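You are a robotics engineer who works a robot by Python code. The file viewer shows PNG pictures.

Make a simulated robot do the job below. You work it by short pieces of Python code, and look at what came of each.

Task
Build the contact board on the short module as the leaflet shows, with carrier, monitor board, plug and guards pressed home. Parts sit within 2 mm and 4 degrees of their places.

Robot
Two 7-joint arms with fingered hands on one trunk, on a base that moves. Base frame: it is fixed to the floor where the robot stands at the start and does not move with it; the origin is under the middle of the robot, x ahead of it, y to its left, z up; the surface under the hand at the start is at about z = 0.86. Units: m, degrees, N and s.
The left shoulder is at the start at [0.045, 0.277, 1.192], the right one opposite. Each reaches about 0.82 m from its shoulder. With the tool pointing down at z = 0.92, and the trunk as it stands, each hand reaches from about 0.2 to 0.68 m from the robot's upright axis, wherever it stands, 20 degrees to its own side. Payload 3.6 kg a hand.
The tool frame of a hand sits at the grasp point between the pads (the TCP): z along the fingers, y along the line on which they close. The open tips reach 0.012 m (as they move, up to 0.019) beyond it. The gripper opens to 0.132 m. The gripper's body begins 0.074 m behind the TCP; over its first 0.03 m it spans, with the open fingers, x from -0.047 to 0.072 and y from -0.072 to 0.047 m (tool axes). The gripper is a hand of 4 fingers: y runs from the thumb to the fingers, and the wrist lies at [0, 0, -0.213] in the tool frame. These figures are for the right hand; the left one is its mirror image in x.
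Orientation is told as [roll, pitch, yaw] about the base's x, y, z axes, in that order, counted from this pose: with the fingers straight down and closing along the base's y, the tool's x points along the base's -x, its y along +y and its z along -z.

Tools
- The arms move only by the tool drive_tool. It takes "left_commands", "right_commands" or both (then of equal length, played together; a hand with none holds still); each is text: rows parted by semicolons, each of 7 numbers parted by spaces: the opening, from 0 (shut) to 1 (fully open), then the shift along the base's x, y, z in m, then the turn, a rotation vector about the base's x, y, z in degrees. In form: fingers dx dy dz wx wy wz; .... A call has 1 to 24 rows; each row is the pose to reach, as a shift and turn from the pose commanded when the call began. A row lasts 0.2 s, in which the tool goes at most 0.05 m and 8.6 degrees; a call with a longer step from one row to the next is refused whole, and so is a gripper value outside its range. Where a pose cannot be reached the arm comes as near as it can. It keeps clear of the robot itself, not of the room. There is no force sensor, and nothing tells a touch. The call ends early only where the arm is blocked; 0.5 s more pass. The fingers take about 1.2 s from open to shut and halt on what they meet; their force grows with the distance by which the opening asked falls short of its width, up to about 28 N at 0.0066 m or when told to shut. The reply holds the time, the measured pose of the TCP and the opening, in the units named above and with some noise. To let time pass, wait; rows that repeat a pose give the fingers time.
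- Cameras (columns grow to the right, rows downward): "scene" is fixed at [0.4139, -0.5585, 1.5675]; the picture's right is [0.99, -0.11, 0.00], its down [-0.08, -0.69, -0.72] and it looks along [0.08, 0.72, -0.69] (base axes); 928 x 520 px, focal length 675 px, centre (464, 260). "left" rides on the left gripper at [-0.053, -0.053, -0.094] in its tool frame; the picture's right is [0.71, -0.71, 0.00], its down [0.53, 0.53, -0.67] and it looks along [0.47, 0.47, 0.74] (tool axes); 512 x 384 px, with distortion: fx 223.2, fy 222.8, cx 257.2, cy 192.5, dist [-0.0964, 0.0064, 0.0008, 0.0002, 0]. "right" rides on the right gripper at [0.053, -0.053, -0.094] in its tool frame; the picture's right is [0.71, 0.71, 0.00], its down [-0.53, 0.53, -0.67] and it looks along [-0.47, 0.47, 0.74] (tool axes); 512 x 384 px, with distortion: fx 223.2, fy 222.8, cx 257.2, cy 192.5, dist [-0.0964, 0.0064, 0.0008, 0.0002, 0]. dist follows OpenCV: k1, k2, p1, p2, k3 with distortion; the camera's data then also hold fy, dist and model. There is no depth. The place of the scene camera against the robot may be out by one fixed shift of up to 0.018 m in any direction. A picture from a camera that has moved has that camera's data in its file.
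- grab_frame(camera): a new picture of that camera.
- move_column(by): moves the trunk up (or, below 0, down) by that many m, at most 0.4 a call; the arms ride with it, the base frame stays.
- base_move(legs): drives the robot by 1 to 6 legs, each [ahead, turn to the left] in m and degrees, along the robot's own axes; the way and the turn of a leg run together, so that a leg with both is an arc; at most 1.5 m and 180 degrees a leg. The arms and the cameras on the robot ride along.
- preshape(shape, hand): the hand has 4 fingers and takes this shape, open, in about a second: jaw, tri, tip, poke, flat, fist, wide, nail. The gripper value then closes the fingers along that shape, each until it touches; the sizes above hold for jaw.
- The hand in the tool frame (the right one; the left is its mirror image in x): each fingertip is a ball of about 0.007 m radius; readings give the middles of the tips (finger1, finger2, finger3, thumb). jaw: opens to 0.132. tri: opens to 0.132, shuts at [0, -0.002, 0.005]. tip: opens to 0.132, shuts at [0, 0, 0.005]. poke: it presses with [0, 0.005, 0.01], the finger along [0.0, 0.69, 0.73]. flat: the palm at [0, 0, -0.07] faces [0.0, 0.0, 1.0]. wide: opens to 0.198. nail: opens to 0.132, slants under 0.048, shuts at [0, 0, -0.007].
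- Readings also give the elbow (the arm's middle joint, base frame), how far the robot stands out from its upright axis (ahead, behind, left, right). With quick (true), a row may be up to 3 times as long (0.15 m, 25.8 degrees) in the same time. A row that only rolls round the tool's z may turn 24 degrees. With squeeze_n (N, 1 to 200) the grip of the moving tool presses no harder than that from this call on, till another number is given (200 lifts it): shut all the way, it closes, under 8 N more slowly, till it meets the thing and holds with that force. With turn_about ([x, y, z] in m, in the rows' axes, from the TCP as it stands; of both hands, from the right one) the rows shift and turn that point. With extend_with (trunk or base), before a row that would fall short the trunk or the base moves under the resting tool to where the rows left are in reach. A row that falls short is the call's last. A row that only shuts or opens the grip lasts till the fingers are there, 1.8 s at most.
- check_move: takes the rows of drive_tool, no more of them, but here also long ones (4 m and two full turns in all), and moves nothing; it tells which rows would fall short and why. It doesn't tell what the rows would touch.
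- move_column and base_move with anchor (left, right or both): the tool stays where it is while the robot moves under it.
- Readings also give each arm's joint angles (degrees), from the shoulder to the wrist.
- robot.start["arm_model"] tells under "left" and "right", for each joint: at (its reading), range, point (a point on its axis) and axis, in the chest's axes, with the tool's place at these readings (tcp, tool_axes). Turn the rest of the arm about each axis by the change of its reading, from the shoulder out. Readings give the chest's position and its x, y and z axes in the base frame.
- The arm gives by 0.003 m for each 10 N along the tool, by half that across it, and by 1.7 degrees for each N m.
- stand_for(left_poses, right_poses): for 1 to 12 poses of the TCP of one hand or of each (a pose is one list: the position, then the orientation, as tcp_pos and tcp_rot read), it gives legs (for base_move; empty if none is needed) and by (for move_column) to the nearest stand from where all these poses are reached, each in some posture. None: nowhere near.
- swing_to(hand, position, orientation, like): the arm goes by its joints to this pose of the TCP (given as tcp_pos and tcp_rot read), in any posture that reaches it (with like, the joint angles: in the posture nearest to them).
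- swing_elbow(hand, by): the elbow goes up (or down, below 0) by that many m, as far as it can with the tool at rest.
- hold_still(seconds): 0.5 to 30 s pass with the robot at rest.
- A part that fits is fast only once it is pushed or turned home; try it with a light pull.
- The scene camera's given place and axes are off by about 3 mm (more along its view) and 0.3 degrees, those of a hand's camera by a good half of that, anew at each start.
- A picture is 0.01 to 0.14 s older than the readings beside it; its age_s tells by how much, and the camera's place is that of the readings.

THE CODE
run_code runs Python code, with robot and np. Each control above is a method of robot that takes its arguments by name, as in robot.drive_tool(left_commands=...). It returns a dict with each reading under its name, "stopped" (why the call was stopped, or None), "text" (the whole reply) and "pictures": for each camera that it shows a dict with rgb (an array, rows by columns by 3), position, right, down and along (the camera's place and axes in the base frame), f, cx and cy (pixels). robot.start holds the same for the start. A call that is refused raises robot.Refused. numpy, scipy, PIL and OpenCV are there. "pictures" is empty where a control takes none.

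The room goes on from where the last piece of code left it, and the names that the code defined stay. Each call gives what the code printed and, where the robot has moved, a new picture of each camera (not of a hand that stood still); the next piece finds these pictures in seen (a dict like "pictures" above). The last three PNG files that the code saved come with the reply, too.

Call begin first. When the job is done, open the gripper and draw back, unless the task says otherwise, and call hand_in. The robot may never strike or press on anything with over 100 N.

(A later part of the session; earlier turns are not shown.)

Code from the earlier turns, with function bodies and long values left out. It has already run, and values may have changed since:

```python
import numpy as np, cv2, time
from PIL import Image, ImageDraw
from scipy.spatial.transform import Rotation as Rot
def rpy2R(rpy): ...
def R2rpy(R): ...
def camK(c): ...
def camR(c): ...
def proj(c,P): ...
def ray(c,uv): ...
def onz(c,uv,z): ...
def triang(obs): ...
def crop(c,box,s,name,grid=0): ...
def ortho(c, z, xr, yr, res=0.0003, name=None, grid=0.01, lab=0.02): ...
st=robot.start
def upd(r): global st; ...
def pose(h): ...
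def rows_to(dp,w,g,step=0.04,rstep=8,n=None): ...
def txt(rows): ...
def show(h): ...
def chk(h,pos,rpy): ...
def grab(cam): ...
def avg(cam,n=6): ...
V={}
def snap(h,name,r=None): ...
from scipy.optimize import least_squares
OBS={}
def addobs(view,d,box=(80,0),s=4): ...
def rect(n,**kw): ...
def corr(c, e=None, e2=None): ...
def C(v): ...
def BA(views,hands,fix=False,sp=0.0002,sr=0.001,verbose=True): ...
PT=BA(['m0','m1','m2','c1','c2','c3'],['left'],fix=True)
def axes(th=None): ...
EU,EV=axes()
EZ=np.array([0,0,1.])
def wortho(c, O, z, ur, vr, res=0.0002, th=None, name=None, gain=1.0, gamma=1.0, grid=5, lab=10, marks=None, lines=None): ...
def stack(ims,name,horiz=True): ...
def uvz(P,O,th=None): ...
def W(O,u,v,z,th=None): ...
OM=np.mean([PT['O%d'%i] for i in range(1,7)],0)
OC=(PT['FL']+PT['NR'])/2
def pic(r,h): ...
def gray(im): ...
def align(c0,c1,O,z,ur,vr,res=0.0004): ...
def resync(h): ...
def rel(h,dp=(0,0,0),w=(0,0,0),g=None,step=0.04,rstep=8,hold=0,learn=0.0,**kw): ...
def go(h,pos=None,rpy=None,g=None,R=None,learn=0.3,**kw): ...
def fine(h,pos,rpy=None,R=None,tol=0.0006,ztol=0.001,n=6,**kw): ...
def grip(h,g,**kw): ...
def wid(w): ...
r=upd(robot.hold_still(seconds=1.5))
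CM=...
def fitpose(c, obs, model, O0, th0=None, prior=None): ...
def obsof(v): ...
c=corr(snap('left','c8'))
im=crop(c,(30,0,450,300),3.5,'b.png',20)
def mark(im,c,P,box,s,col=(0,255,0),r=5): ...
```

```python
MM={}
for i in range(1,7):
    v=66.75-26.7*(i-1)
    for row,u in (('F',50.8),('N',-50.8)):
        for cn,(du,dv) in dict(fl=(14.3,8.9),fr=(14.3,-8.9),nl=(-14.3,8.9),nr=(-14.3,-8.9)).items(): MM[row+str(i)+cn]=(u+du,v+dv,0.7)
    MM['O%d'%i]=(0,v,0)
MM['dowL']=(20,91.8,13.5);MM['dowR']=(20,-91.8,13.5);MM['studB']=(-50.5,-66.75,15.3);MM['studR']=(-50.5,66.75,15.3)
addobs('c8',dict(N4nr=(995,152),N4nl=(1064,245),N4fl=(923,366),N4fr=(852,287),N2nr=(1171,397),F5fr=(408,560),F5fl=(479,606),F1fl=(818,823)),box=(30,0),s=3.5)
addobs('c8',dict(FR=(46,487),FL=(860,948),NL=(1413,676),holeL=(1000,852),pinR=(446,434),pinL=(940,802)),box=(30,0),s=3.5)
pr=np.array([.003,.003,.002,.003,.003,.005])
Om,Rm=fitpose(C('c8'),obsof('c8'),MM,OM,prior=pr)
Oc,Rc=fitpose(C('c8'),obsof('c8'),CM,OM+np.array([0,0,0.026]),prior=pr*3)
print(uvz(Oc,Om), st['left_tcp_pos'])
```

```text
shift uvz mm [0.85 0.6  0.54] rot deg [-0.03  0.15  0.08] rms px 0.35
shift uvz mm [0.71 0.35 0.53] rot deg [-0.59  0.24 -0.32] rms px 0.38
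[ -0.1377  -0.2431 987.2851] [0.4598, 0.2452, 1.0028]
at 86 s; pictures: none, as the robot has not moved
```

```python
pT=pose('left')[0].copy()+0.0002*EU+0.0002*EV
for z in [0.999,0.996,0.993,0.990,0.987]:
    tgt=np.array([pT[0],pT[1],z])
    r=go('left',tgt,(0,0,-73.9),learn=0.3 if z>0.995 else 0); print(z,np.round((pose('left')[0]-tgt)*1e3,1),st['left_tcp_rot'],st['left_grip_width'])
c=corr(snap('left','c9'))
im=crop(c,(30,0,450,300),3.5,'b.png',20)
crop(grab('scene'),(330,90,540,280),6,'a.png',20)
```

```text
0.999 [-0.8  0.1 -0.9] [0.2, -0.3, -73.6] 0.0491
0.996 [0.1 0.6 0.5] [0.2, -0.3, -73.6] 0.0491
0.993 [-0.2 -0.6  1.6] [-0.1, 0.2, -73.7] 0.0491
0.99 [0.5 0.3 1. ] [-0.1, 0.3, -73.7] 0.0491
0.987 [ 0.7 -0.   1.2] [0.0, 0.4, -73.6] 0.0497
at 90 s; pictures: scene, left, b.png, a.png
```

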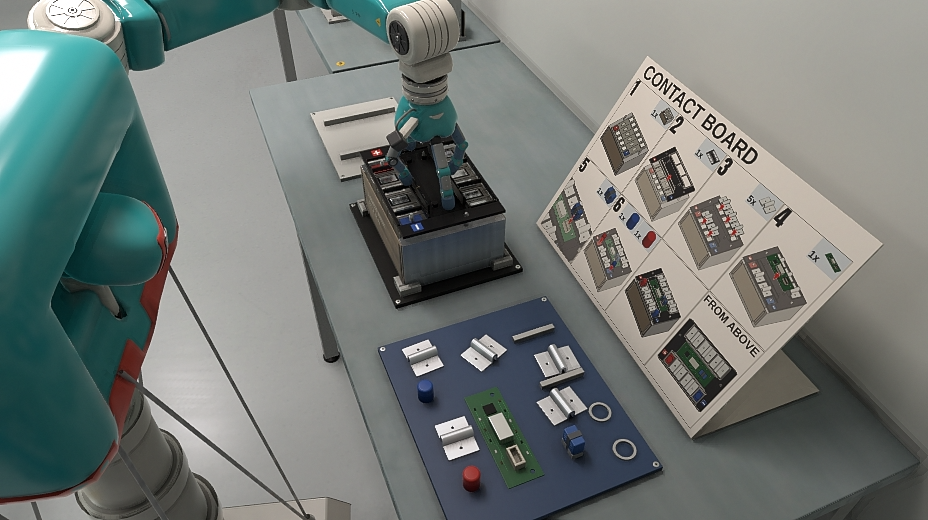

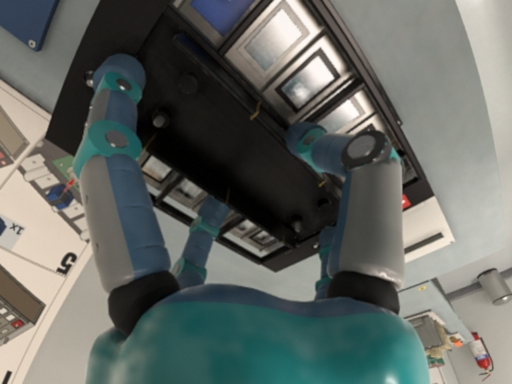

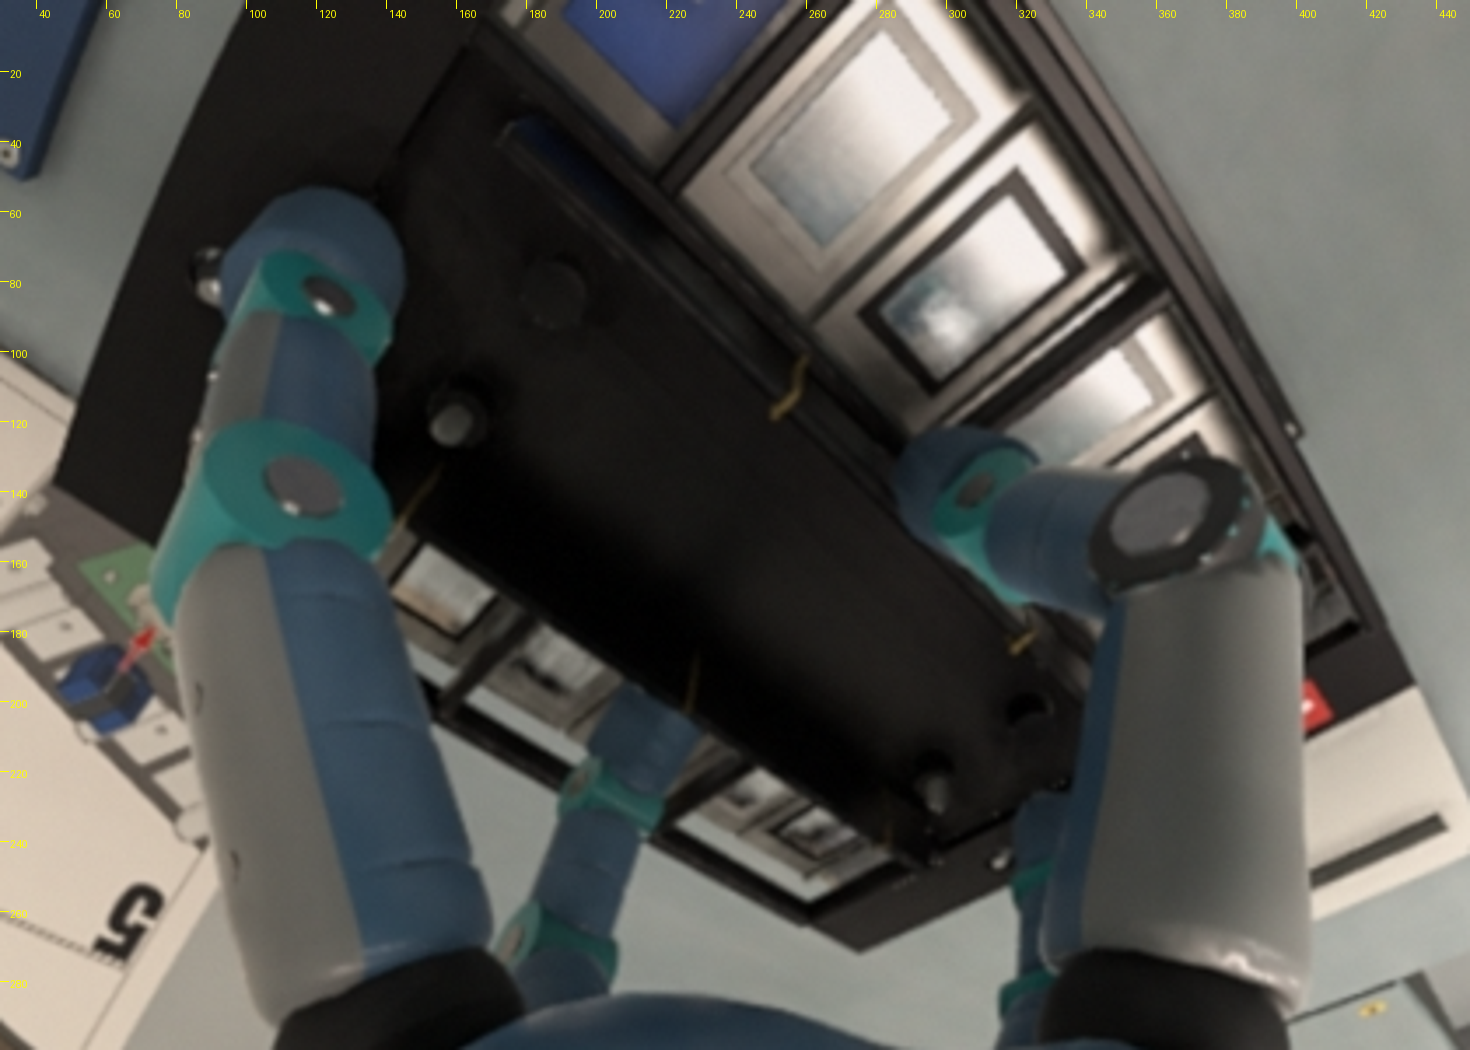

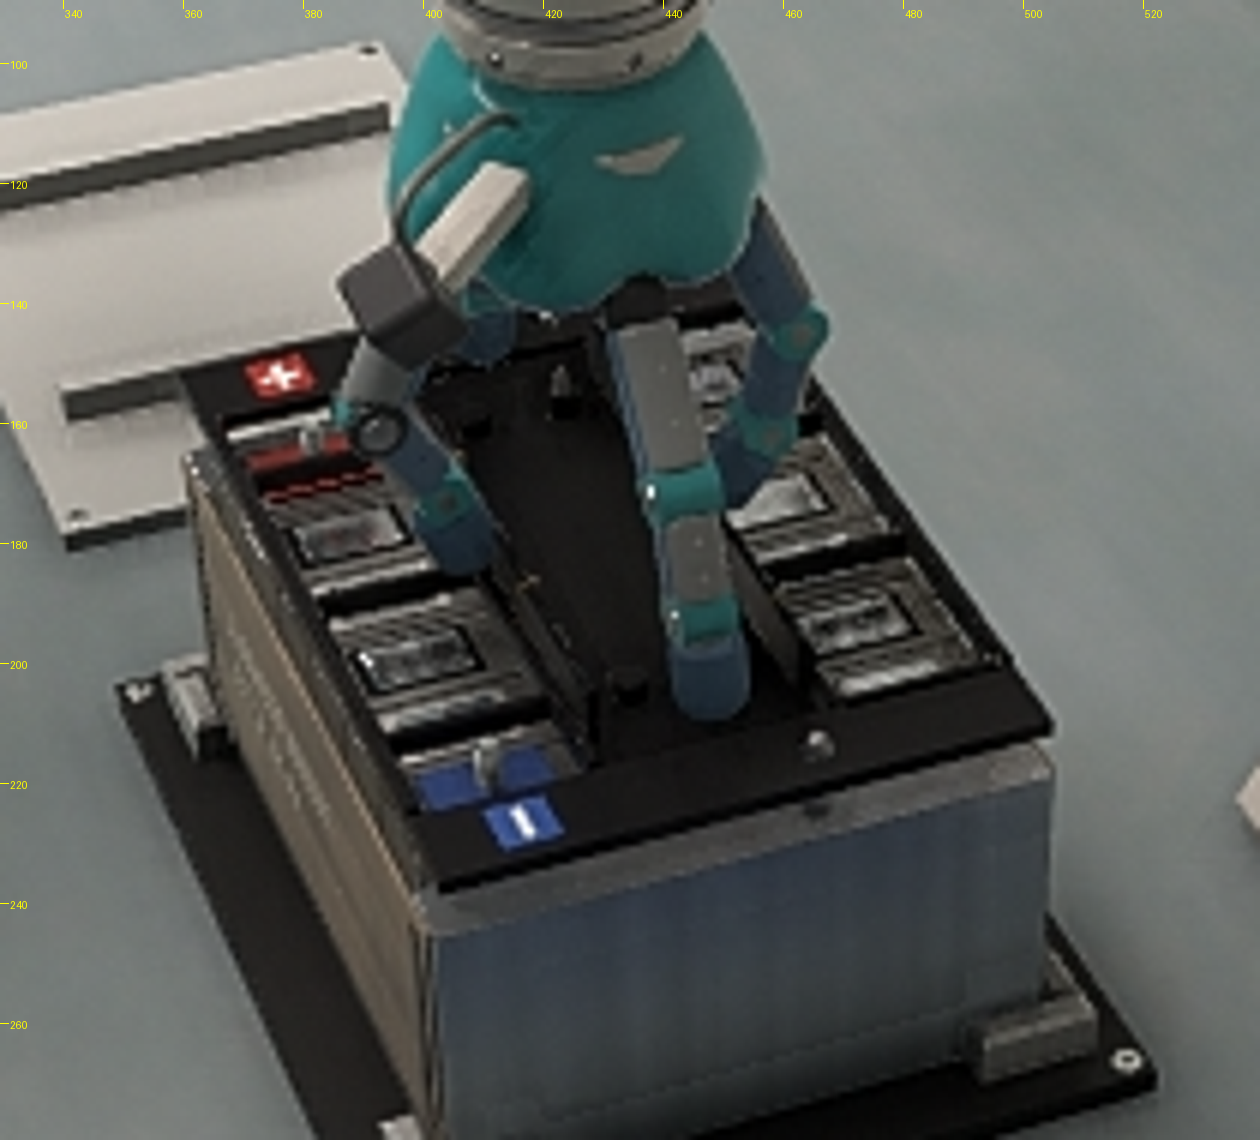

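```python
for z in [0.985,0.983,0.981,0.979]:
    tgt=np.array([pT[0],pT[1],z])
    r=go('left',tgt,(0,0,-73.9),learn=0); print(z,np.round((pose('left')[0]-tgt)*1e3,1),st['left_tcp_rot'],st['left_grip_width'],st['left_fingertips'])
c=corr(snap('left','c10'))
im=crop(c,(30,0,450,300),3.5,'b.png',20)
crop(grab('scene'),(330,90,540,280),6,'a.png',20)
```

```text
0.985 [-0.5  0.3  1.1] [0.0, 0.2, -73.7] 0.0497 [[-0.0758, -0.0002, 0.0039], [0.0001, 0.0317, 0.005], [0.0766, 0.0006, 0.0046], [-0.0004, -0.0303, 0.0048]]
0.983 [0.6 1.3 0. ] [-0.1, 0.2, -73.7] 0.0497 [[-0.0758, -0.0002, 0.0039], [0.0001, 0.0317, 0.005], [0.0766, 0.0006, 0.0046], [-0.0004, -0.0303, 0.0048]]
0.981 [-0.   1.5  1.4] [-0.1, 0.2, -73.7] 0.0497 [[-0.0758, -0.0002, 0.0039], [0.0001, 0.0317, 0.005], [0.0766, 0.0006, 0.0046], [-0.0004, -0.0303, 0.0048]]
0.979 [-0.1  1.1  1.6] [0.1, 0.2, -73.7] 0.0497 [[-0.0758, -0.0002, 0.0039], [0.0001, 0.0317, 0.005], [0.0766, 0.0006, 0.0046], [-0.0004, -0.0303, 0.0048]]
at 91 s; pictures: scene, left, b.png, a.png
```

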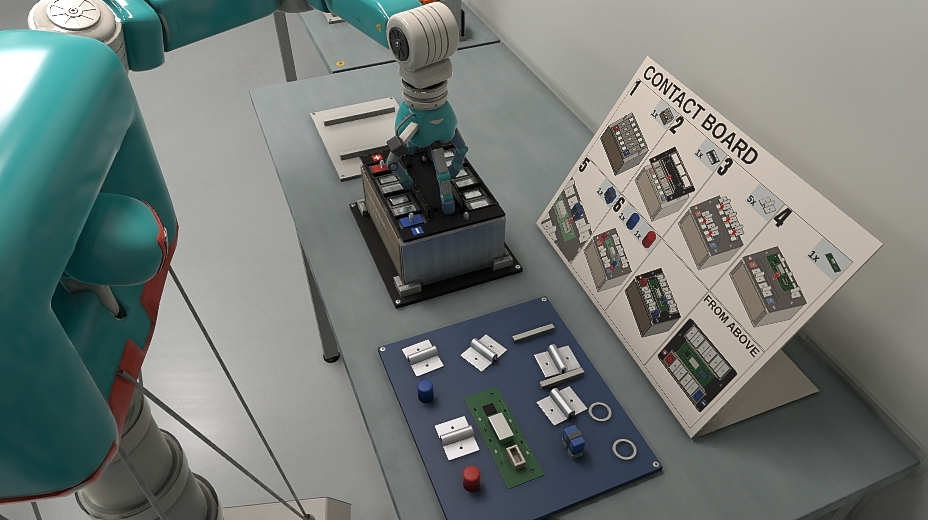

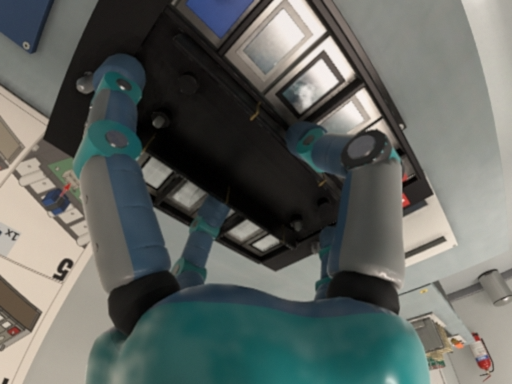

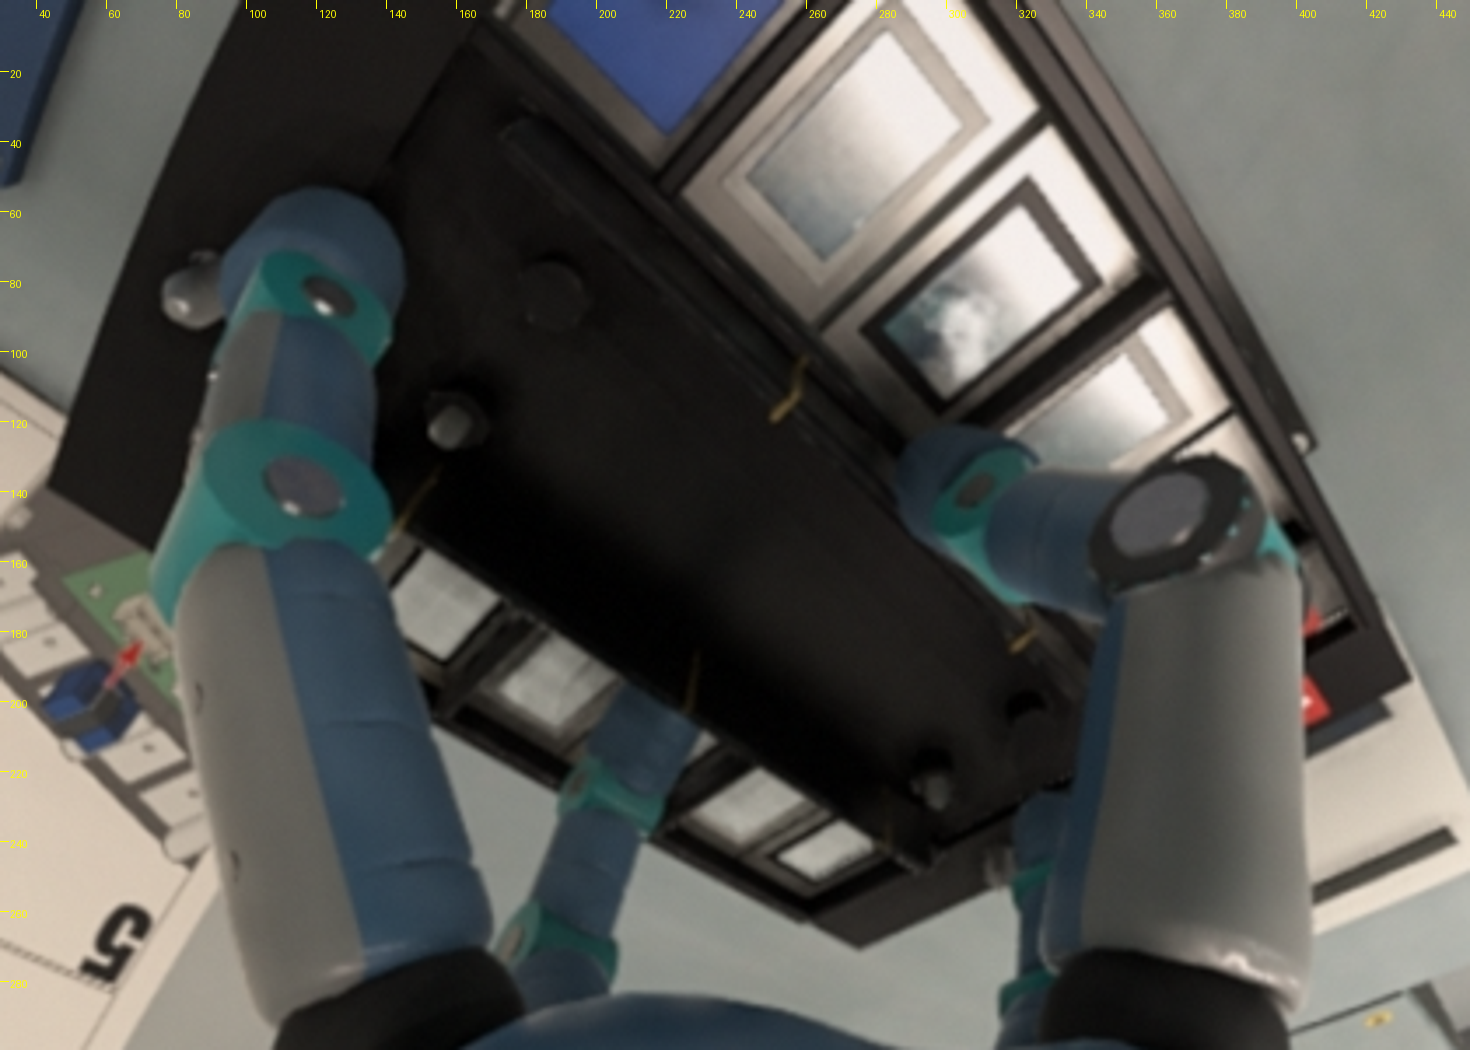

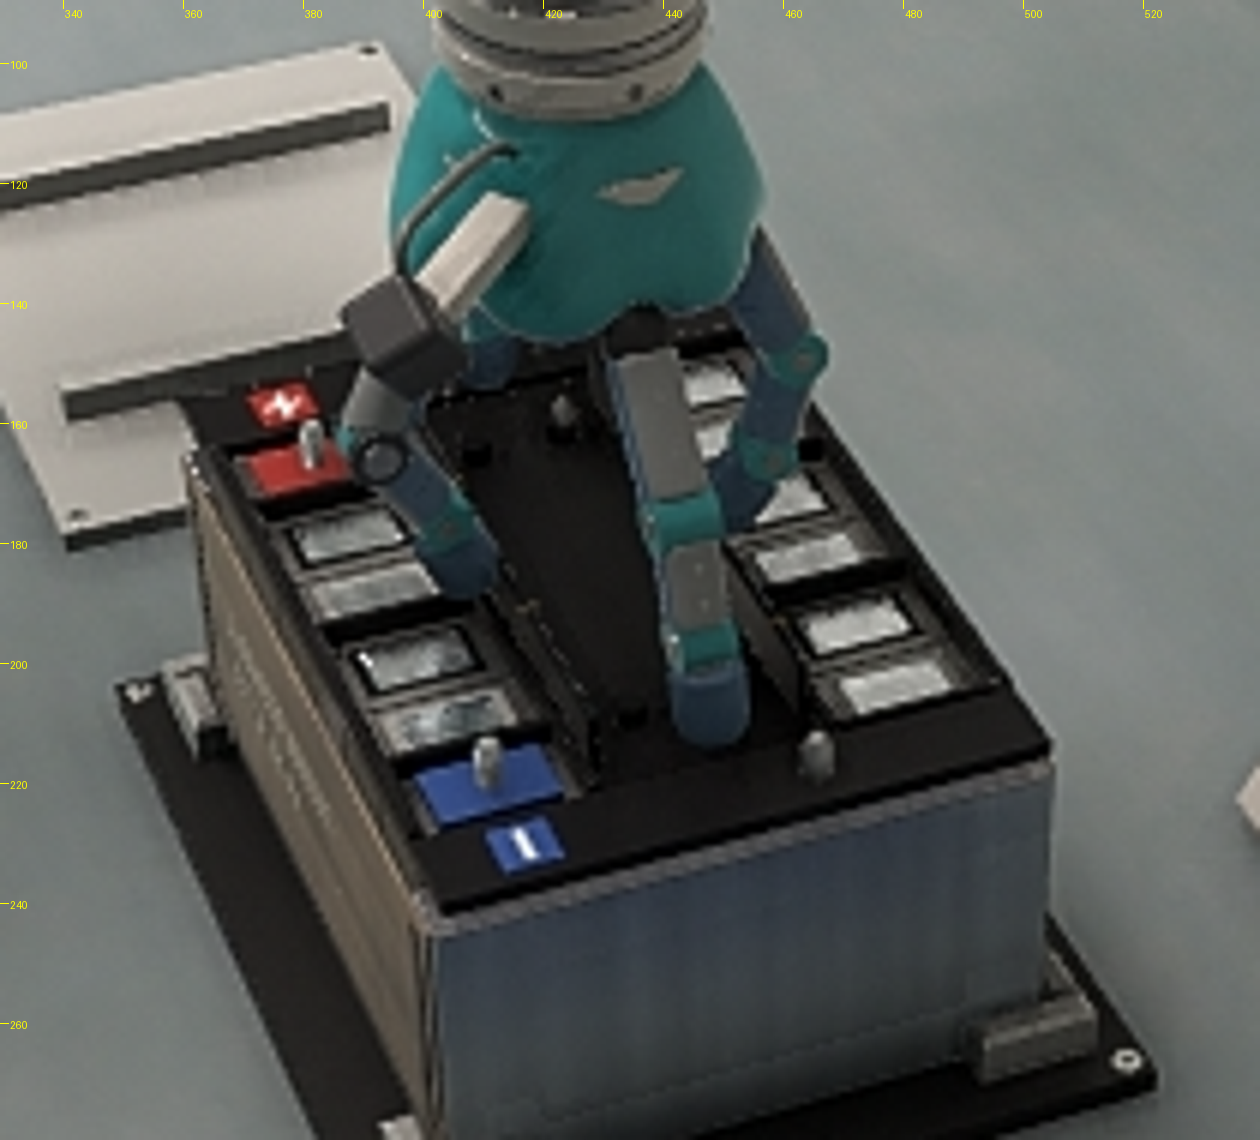

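```python
for z in [0.977,0.975,0.973,0.971]:
    tgt=np.array([pT[0],pT[1],z])
    r=go('left',tgt,(0,0,-73.9),learn=0); print(z,pose('left')[0][2],np.round((pose('left')[0]-tgt)*1e3,1),st['left_tcp_rot'],st['left_grip_width'],st['left_fingertips'])
    if r.get('stopped'): break
c=corr(snap('left','c11'))
im=crop(c,(30,0,450,300),3.5,'b.png',20)
crop(grab('scene'),(330,90,540,280),6,'a.png',20)
```

```text
0.977 0.9805 [-0.2  1.1  3.5] [0.2, 0.1, -73.6] 0.0497 [[-0.0758, -0.0002, 0.0039], [0.0001, 0.0317, 0.005], [0.0766, 0.0006, 0.0046], [-0.0004, -0.0303, 0.0048]]
0.975 0.9804 [-0.2  1.6  5.4] [0.3, 0.0, -73.6] 0.05 [[-0.0758, -0.0002, 0.0039], [-0.0004, 0.0334, 0.0053], [0.0766, 0.0006, 0.0046], [-0.0004, -0.0303, 0.0048]]
0.973 0.9803 [-0.3  1.6  7.3] [0.3, 0.0, -73.6] 0.0504 [[-0.0758, -0.0002, 0.0039], [-0.0004, 0.0334, 0.0053], [0.0766, 0.0006, 0.0046], [-0.0004, -0.0303, 0.0048]]
0.971 0.9802 [-0.5  1.5  9.2] [0.3, 0.1, -73.6] 0.0504 [[-0.0758, -0.0002, 0.0039], [-0.0004, 0.0334, 0.0053], [0.0766, 0.0006, 0.0046], [0.0002, -0.0299, 0.0034]]
at 93 s; pictures: scene, b.png, a.png
```

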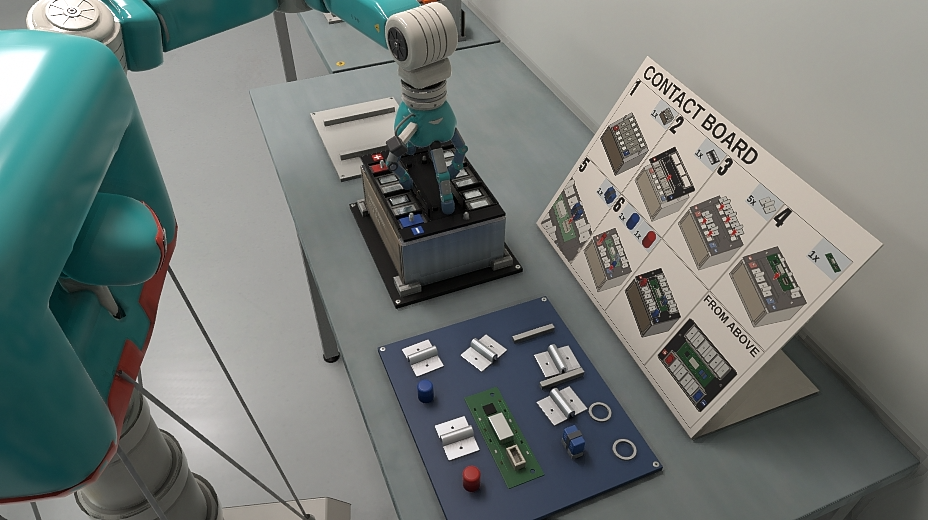

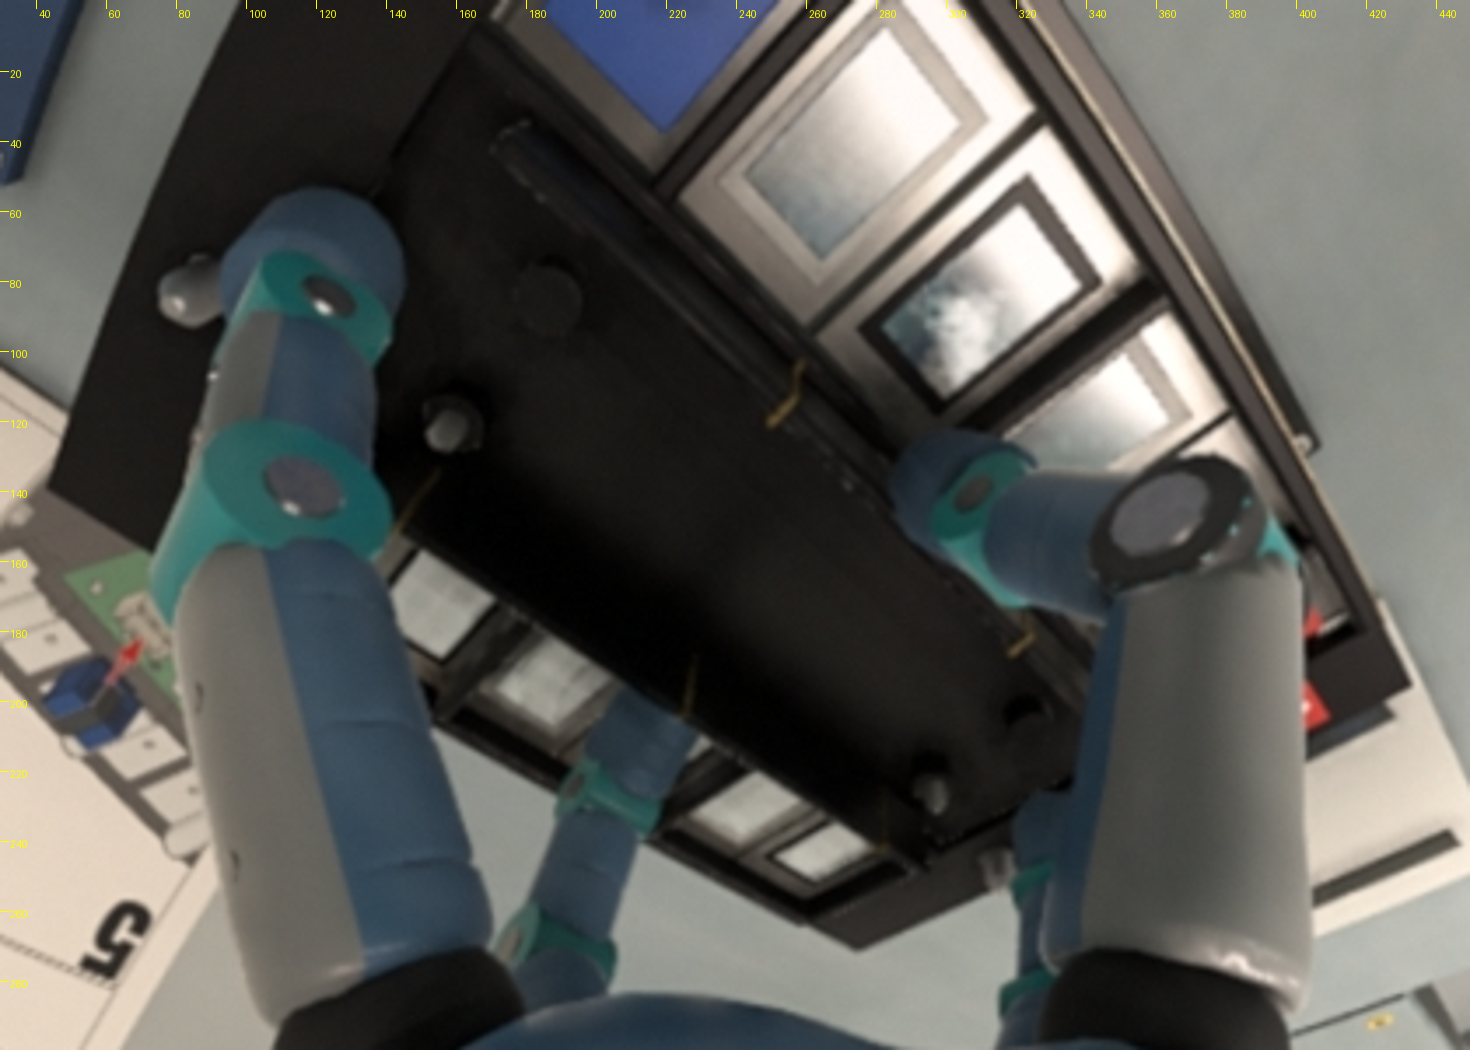

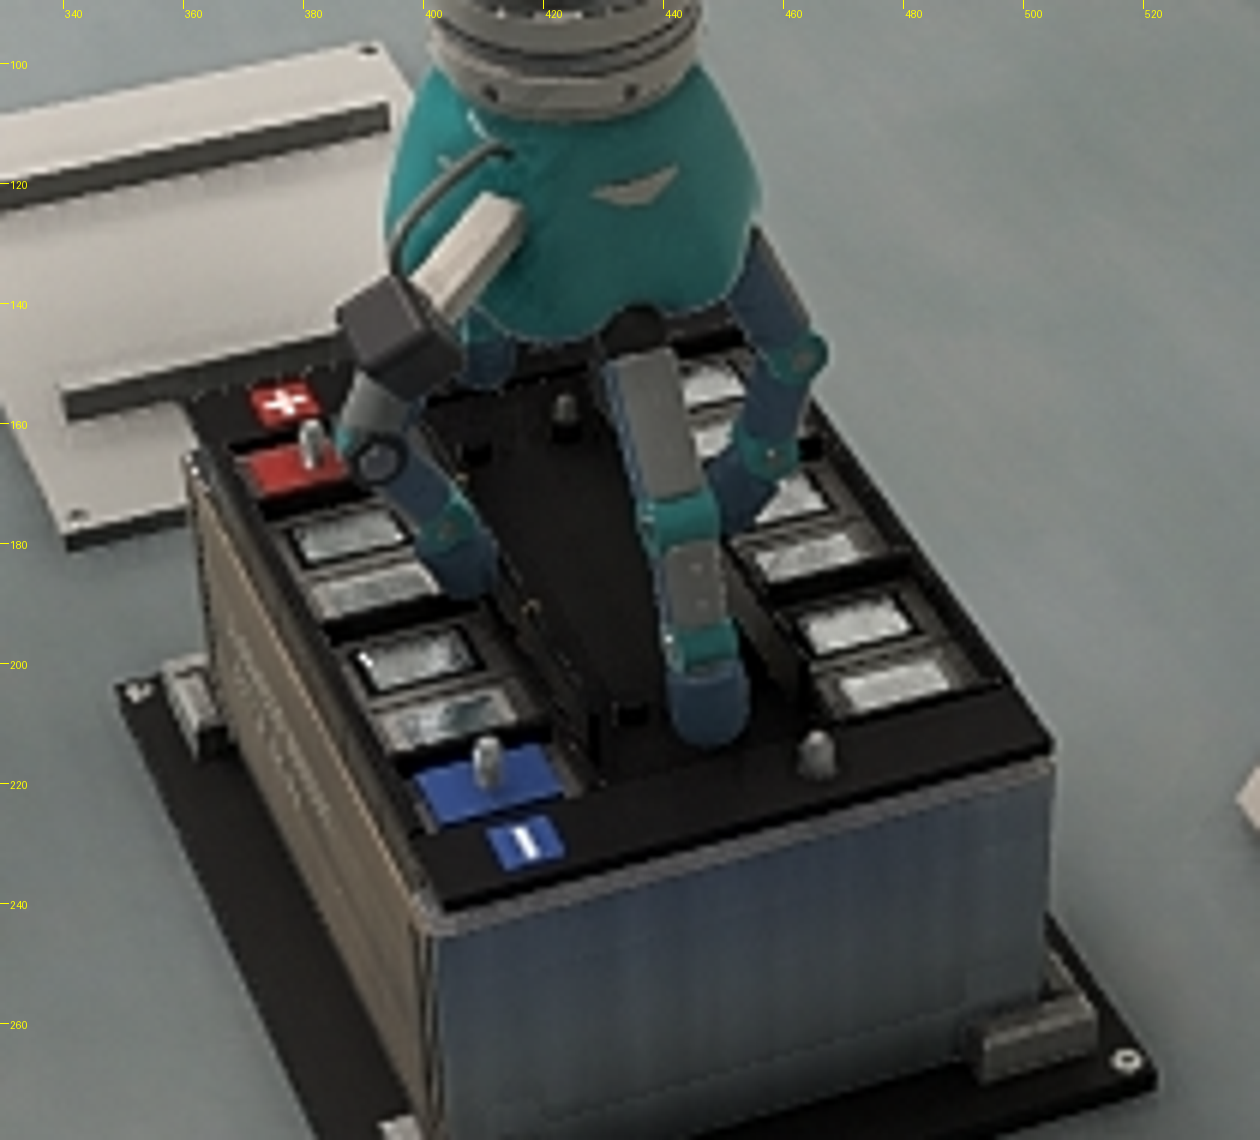

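```python
for z in [0.979,0.981,0.9825,0.984]:
    tgt=np.array([pT[0],pT[1],z])
    r=go('left',tgt,(0,0,-73.9),learn=0,hold=1); print(z,pose('left')[0][2],np.round((pose('left')[0]-tgt)*1e3,1),st['left_tcp_rot'],st['left_grip_width'],st['left_fingertips'])
    if r.get('stopped'): break
c=corr(snap('left','c12'))
im=crop(c,(30,0,450,300),3.5,'b.png',20)
crop(grab('scene'),(330,90,540,280),6,'a.png',20)
```

```text
0.979 0.9803 [-0.4  1.5  1.3] [0.3, 0.2, -73.8] 0.0504 [[-0.0758, -0.0002, 0.0039], [-0.0004, 0.0334, 0.0053], [0.0766, 0.0006, 0.0046], [-0.0002, -0.0303, 0.0057]]
0.981 0.9806 [-0.4  1.6 -0.4] [0.0, 0.2, -73.7] 0.0503 [[-0.0758, -0.0002, 0.0039], [-0.0004, 0.0334, 0.0053], [0.0766, 0.0006, 0.0046], [-0.0002, -0.0303, 0.0057]]
0.9825 0.9817 [ 1.   0.4 -0.8] [-0.1, 0.3, -73.7] 0.0505 [[-0.0758, -0.0002, 0.0039], [-0.0004, 0.0334, 0.0053], [0.0766, 0.0006, 0.0046], [-0.0002, -0.0303, 0.0057]]
0.984 0.9822 [ 1.3  0.3 -1.8] [-0.1, 0.4, -73.8] 0.05 [[-0.0758, -0.0002, 0.0039], [-0.0003, 0.0315, 0.0048], [0.0766, 0.0006, 0.0046], [-0.0002, -0.0303, 0.0057]]
at 95 s; pictures: scene, b.png, a.png
```

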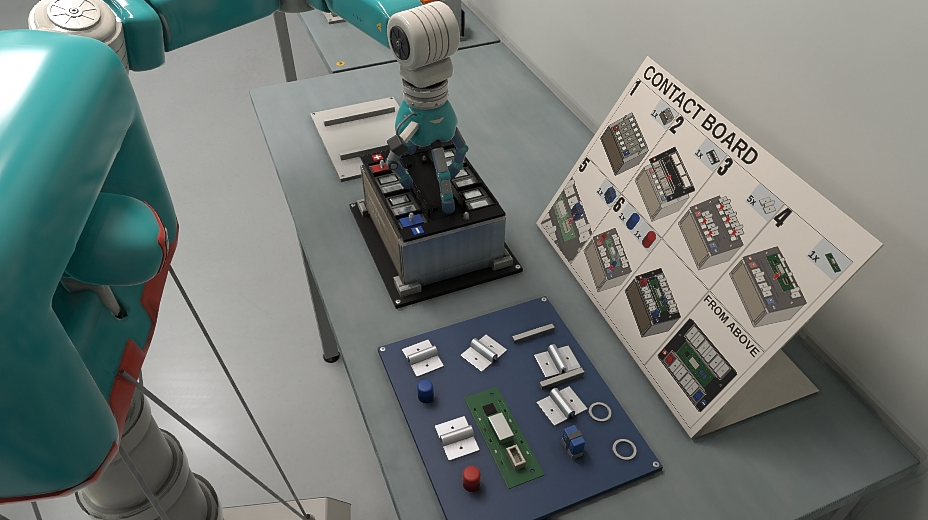

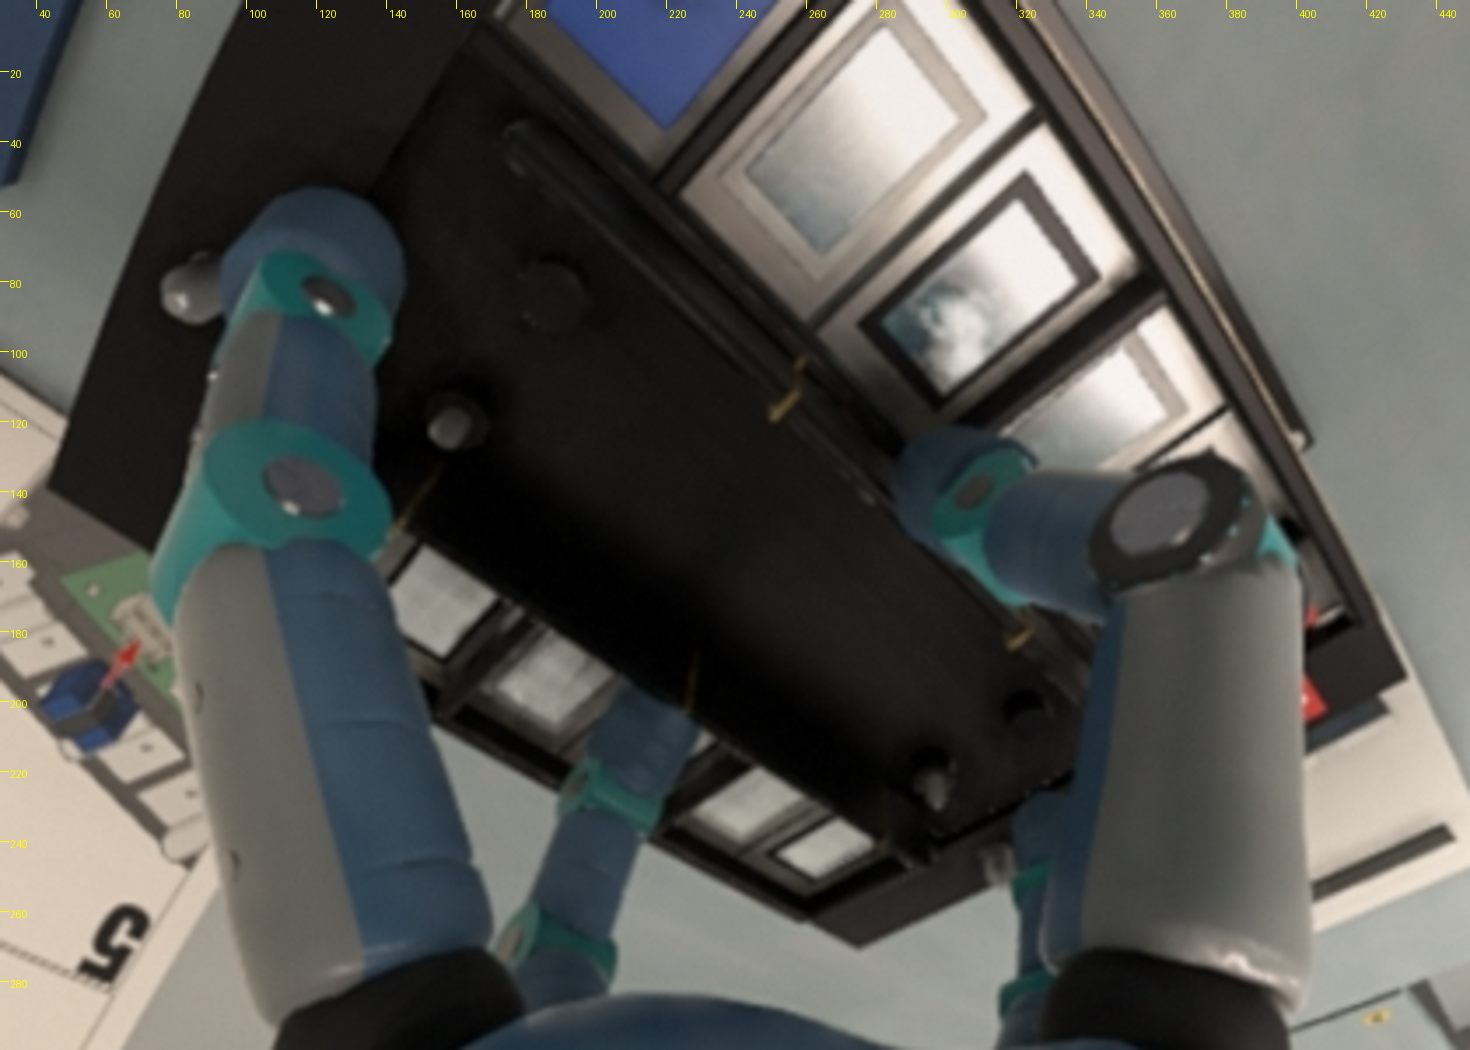

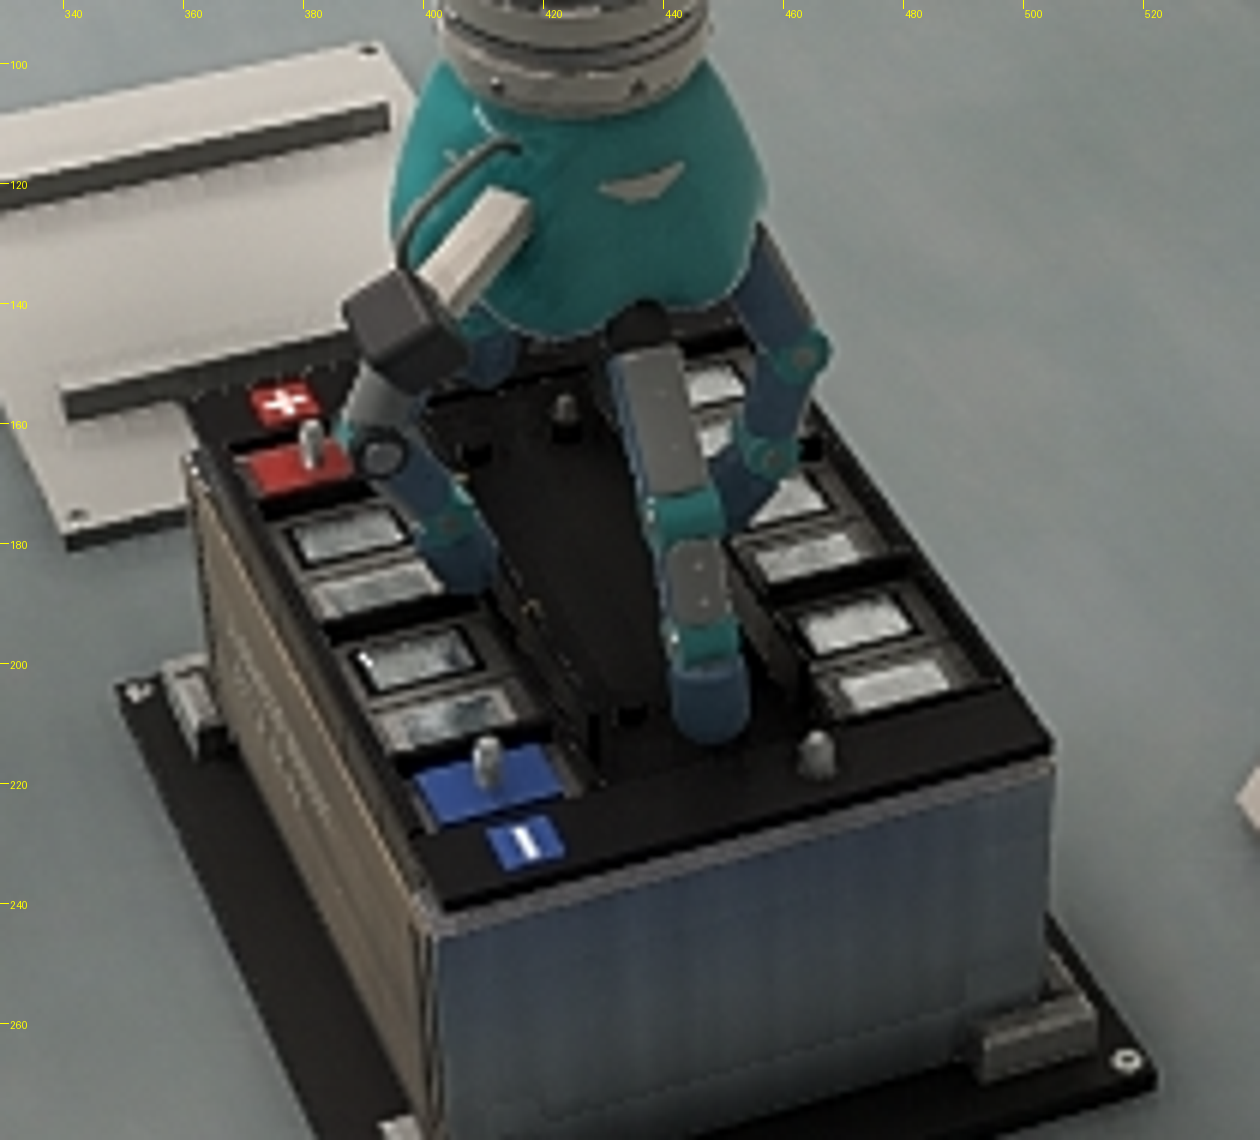

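```python
sA=grab('scene')
for z in [0.9855]:
    tgt=np.array([pT[0],pT[1],z])
    r=go('left',tgt,(0,0,-73.9),learn=0,hold=2); print(z,pose('left')[0][2],np.round((pose('left')[0]-tgt)*1e3,1),st['left_tcp_rot'],st['left_grip_width'],st['left_fingertips'])
sB=grab('scene')
def shift(a,b,box):
    A=gray(a['rgb'][box[1]:box[3],box[0]:box[2]]); B=gray(b['rgb'][box[1]:box[3],box[0]:box[2]])
    M=np.eye(2,3,dtype=np.float32); cc,M=cv2.findTransformECC(A,B,M,cv2.MOTION_TRANSLATION,(3,200,1e-6),None,1); return np.round(M[:,2],2),round(cc,3)
print('minus',shift(sA,sB,(408,225,426,237)),'plus',shift(sA,sB,(369,151,384,160)))
go('left',np.array([pT[0],pT[1],0.977]),(0,0,-73.9),learn=0,hold=2); show('left')
sC=grab('scene')
print('minus',shift(sA,sC,(408,225,426,237)),'plus',shift(sA,sC,(369,151,384,160)))
```

```text
0.9855 0.9825 [ 0.9  1.  -3. ] [-0.1, 0.4, -73.8] 0.0499 [[-0.0758, -0.0002, 0.0039], [-0.0003, 0.0315, 0.0048], [0.0766, 0.0006, 0.0046], [-0.0002, -0.0303, 0.0057]]
minus (array([0., 0.], dtype=float32), 1.0) plus (array([ 0.01, -0.  ], dtype=float32), 1.0)
left t=96.5 [0.4594, 0.2471, 0.981] [0.2, 0.0, -73.8] w 0.05 J [75.8, 60.3, -66.6, 103.9, -89.2, 90.2, -104.6]
minus (array([-0.,  0.], dtype=float32), 0.999) plus (array([0.  , 0.01], dtype=float32), 1.0)
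at 97 s; pictures: scene
```

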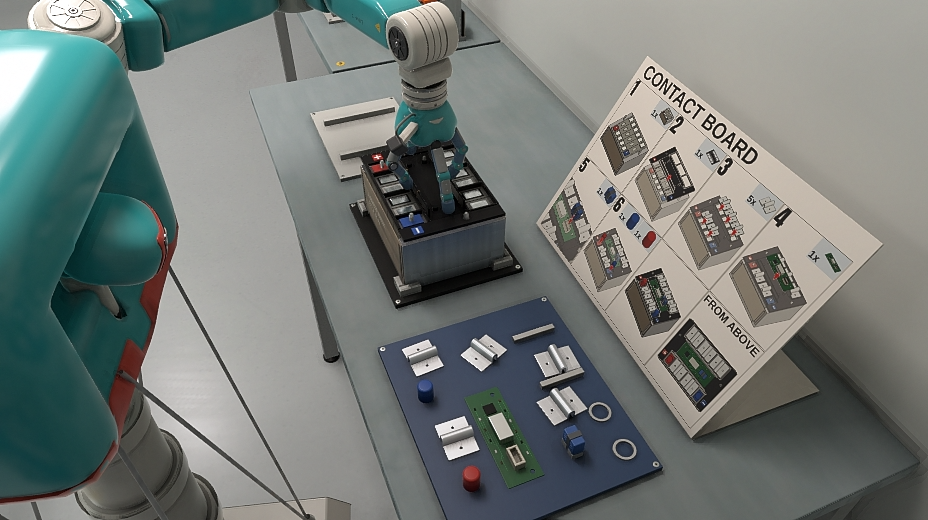

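```python
go('left',np.array([pT[0],pT[1],0.9812]),(0,0,-73.9),learn=0)
grip('left',wid(0.075),hold=3)
rel('left',(0,0,0.03),step=0.01)
go('left',W(OM,0,-20,1.06),(0,0,-74.1),g=1.0,hold=3); show('left')
upd(robot.hold_still(seconds=0.6))
c=corr(snap('left','k0'))
wortho(c,OM,0.965,(-85,85),(-115,115),name='a.png',gamma=0.7)
sD=grab('scene');print('minus',shift(sA,sD,(408,225,426,237)),'plus',shift(sA,sD,(369,151,384,160)))
```

```text
width 0.0747 [[-0.0957, -0.0003, -0.0099], [0.0002, 0.044, 0.0049], [0.0961, -0.0001, -0.0094], [0.0005, -0.044, 0.0038]]
left t=101.0 [0.4677, 0.2288, 1.0625] [-0.1, 0.2, -74.2] w 0.1312 J [84.3, 58.4, -63.0, 99.3, -82.2, 98.6, -104.8]
minus (array([0.03, 0.02], dtype=float32), 0.998) plus (array([0.05, 0.03], dtype=float32), 0.982)
at 102 s; pictures: scene, left, a.png
```

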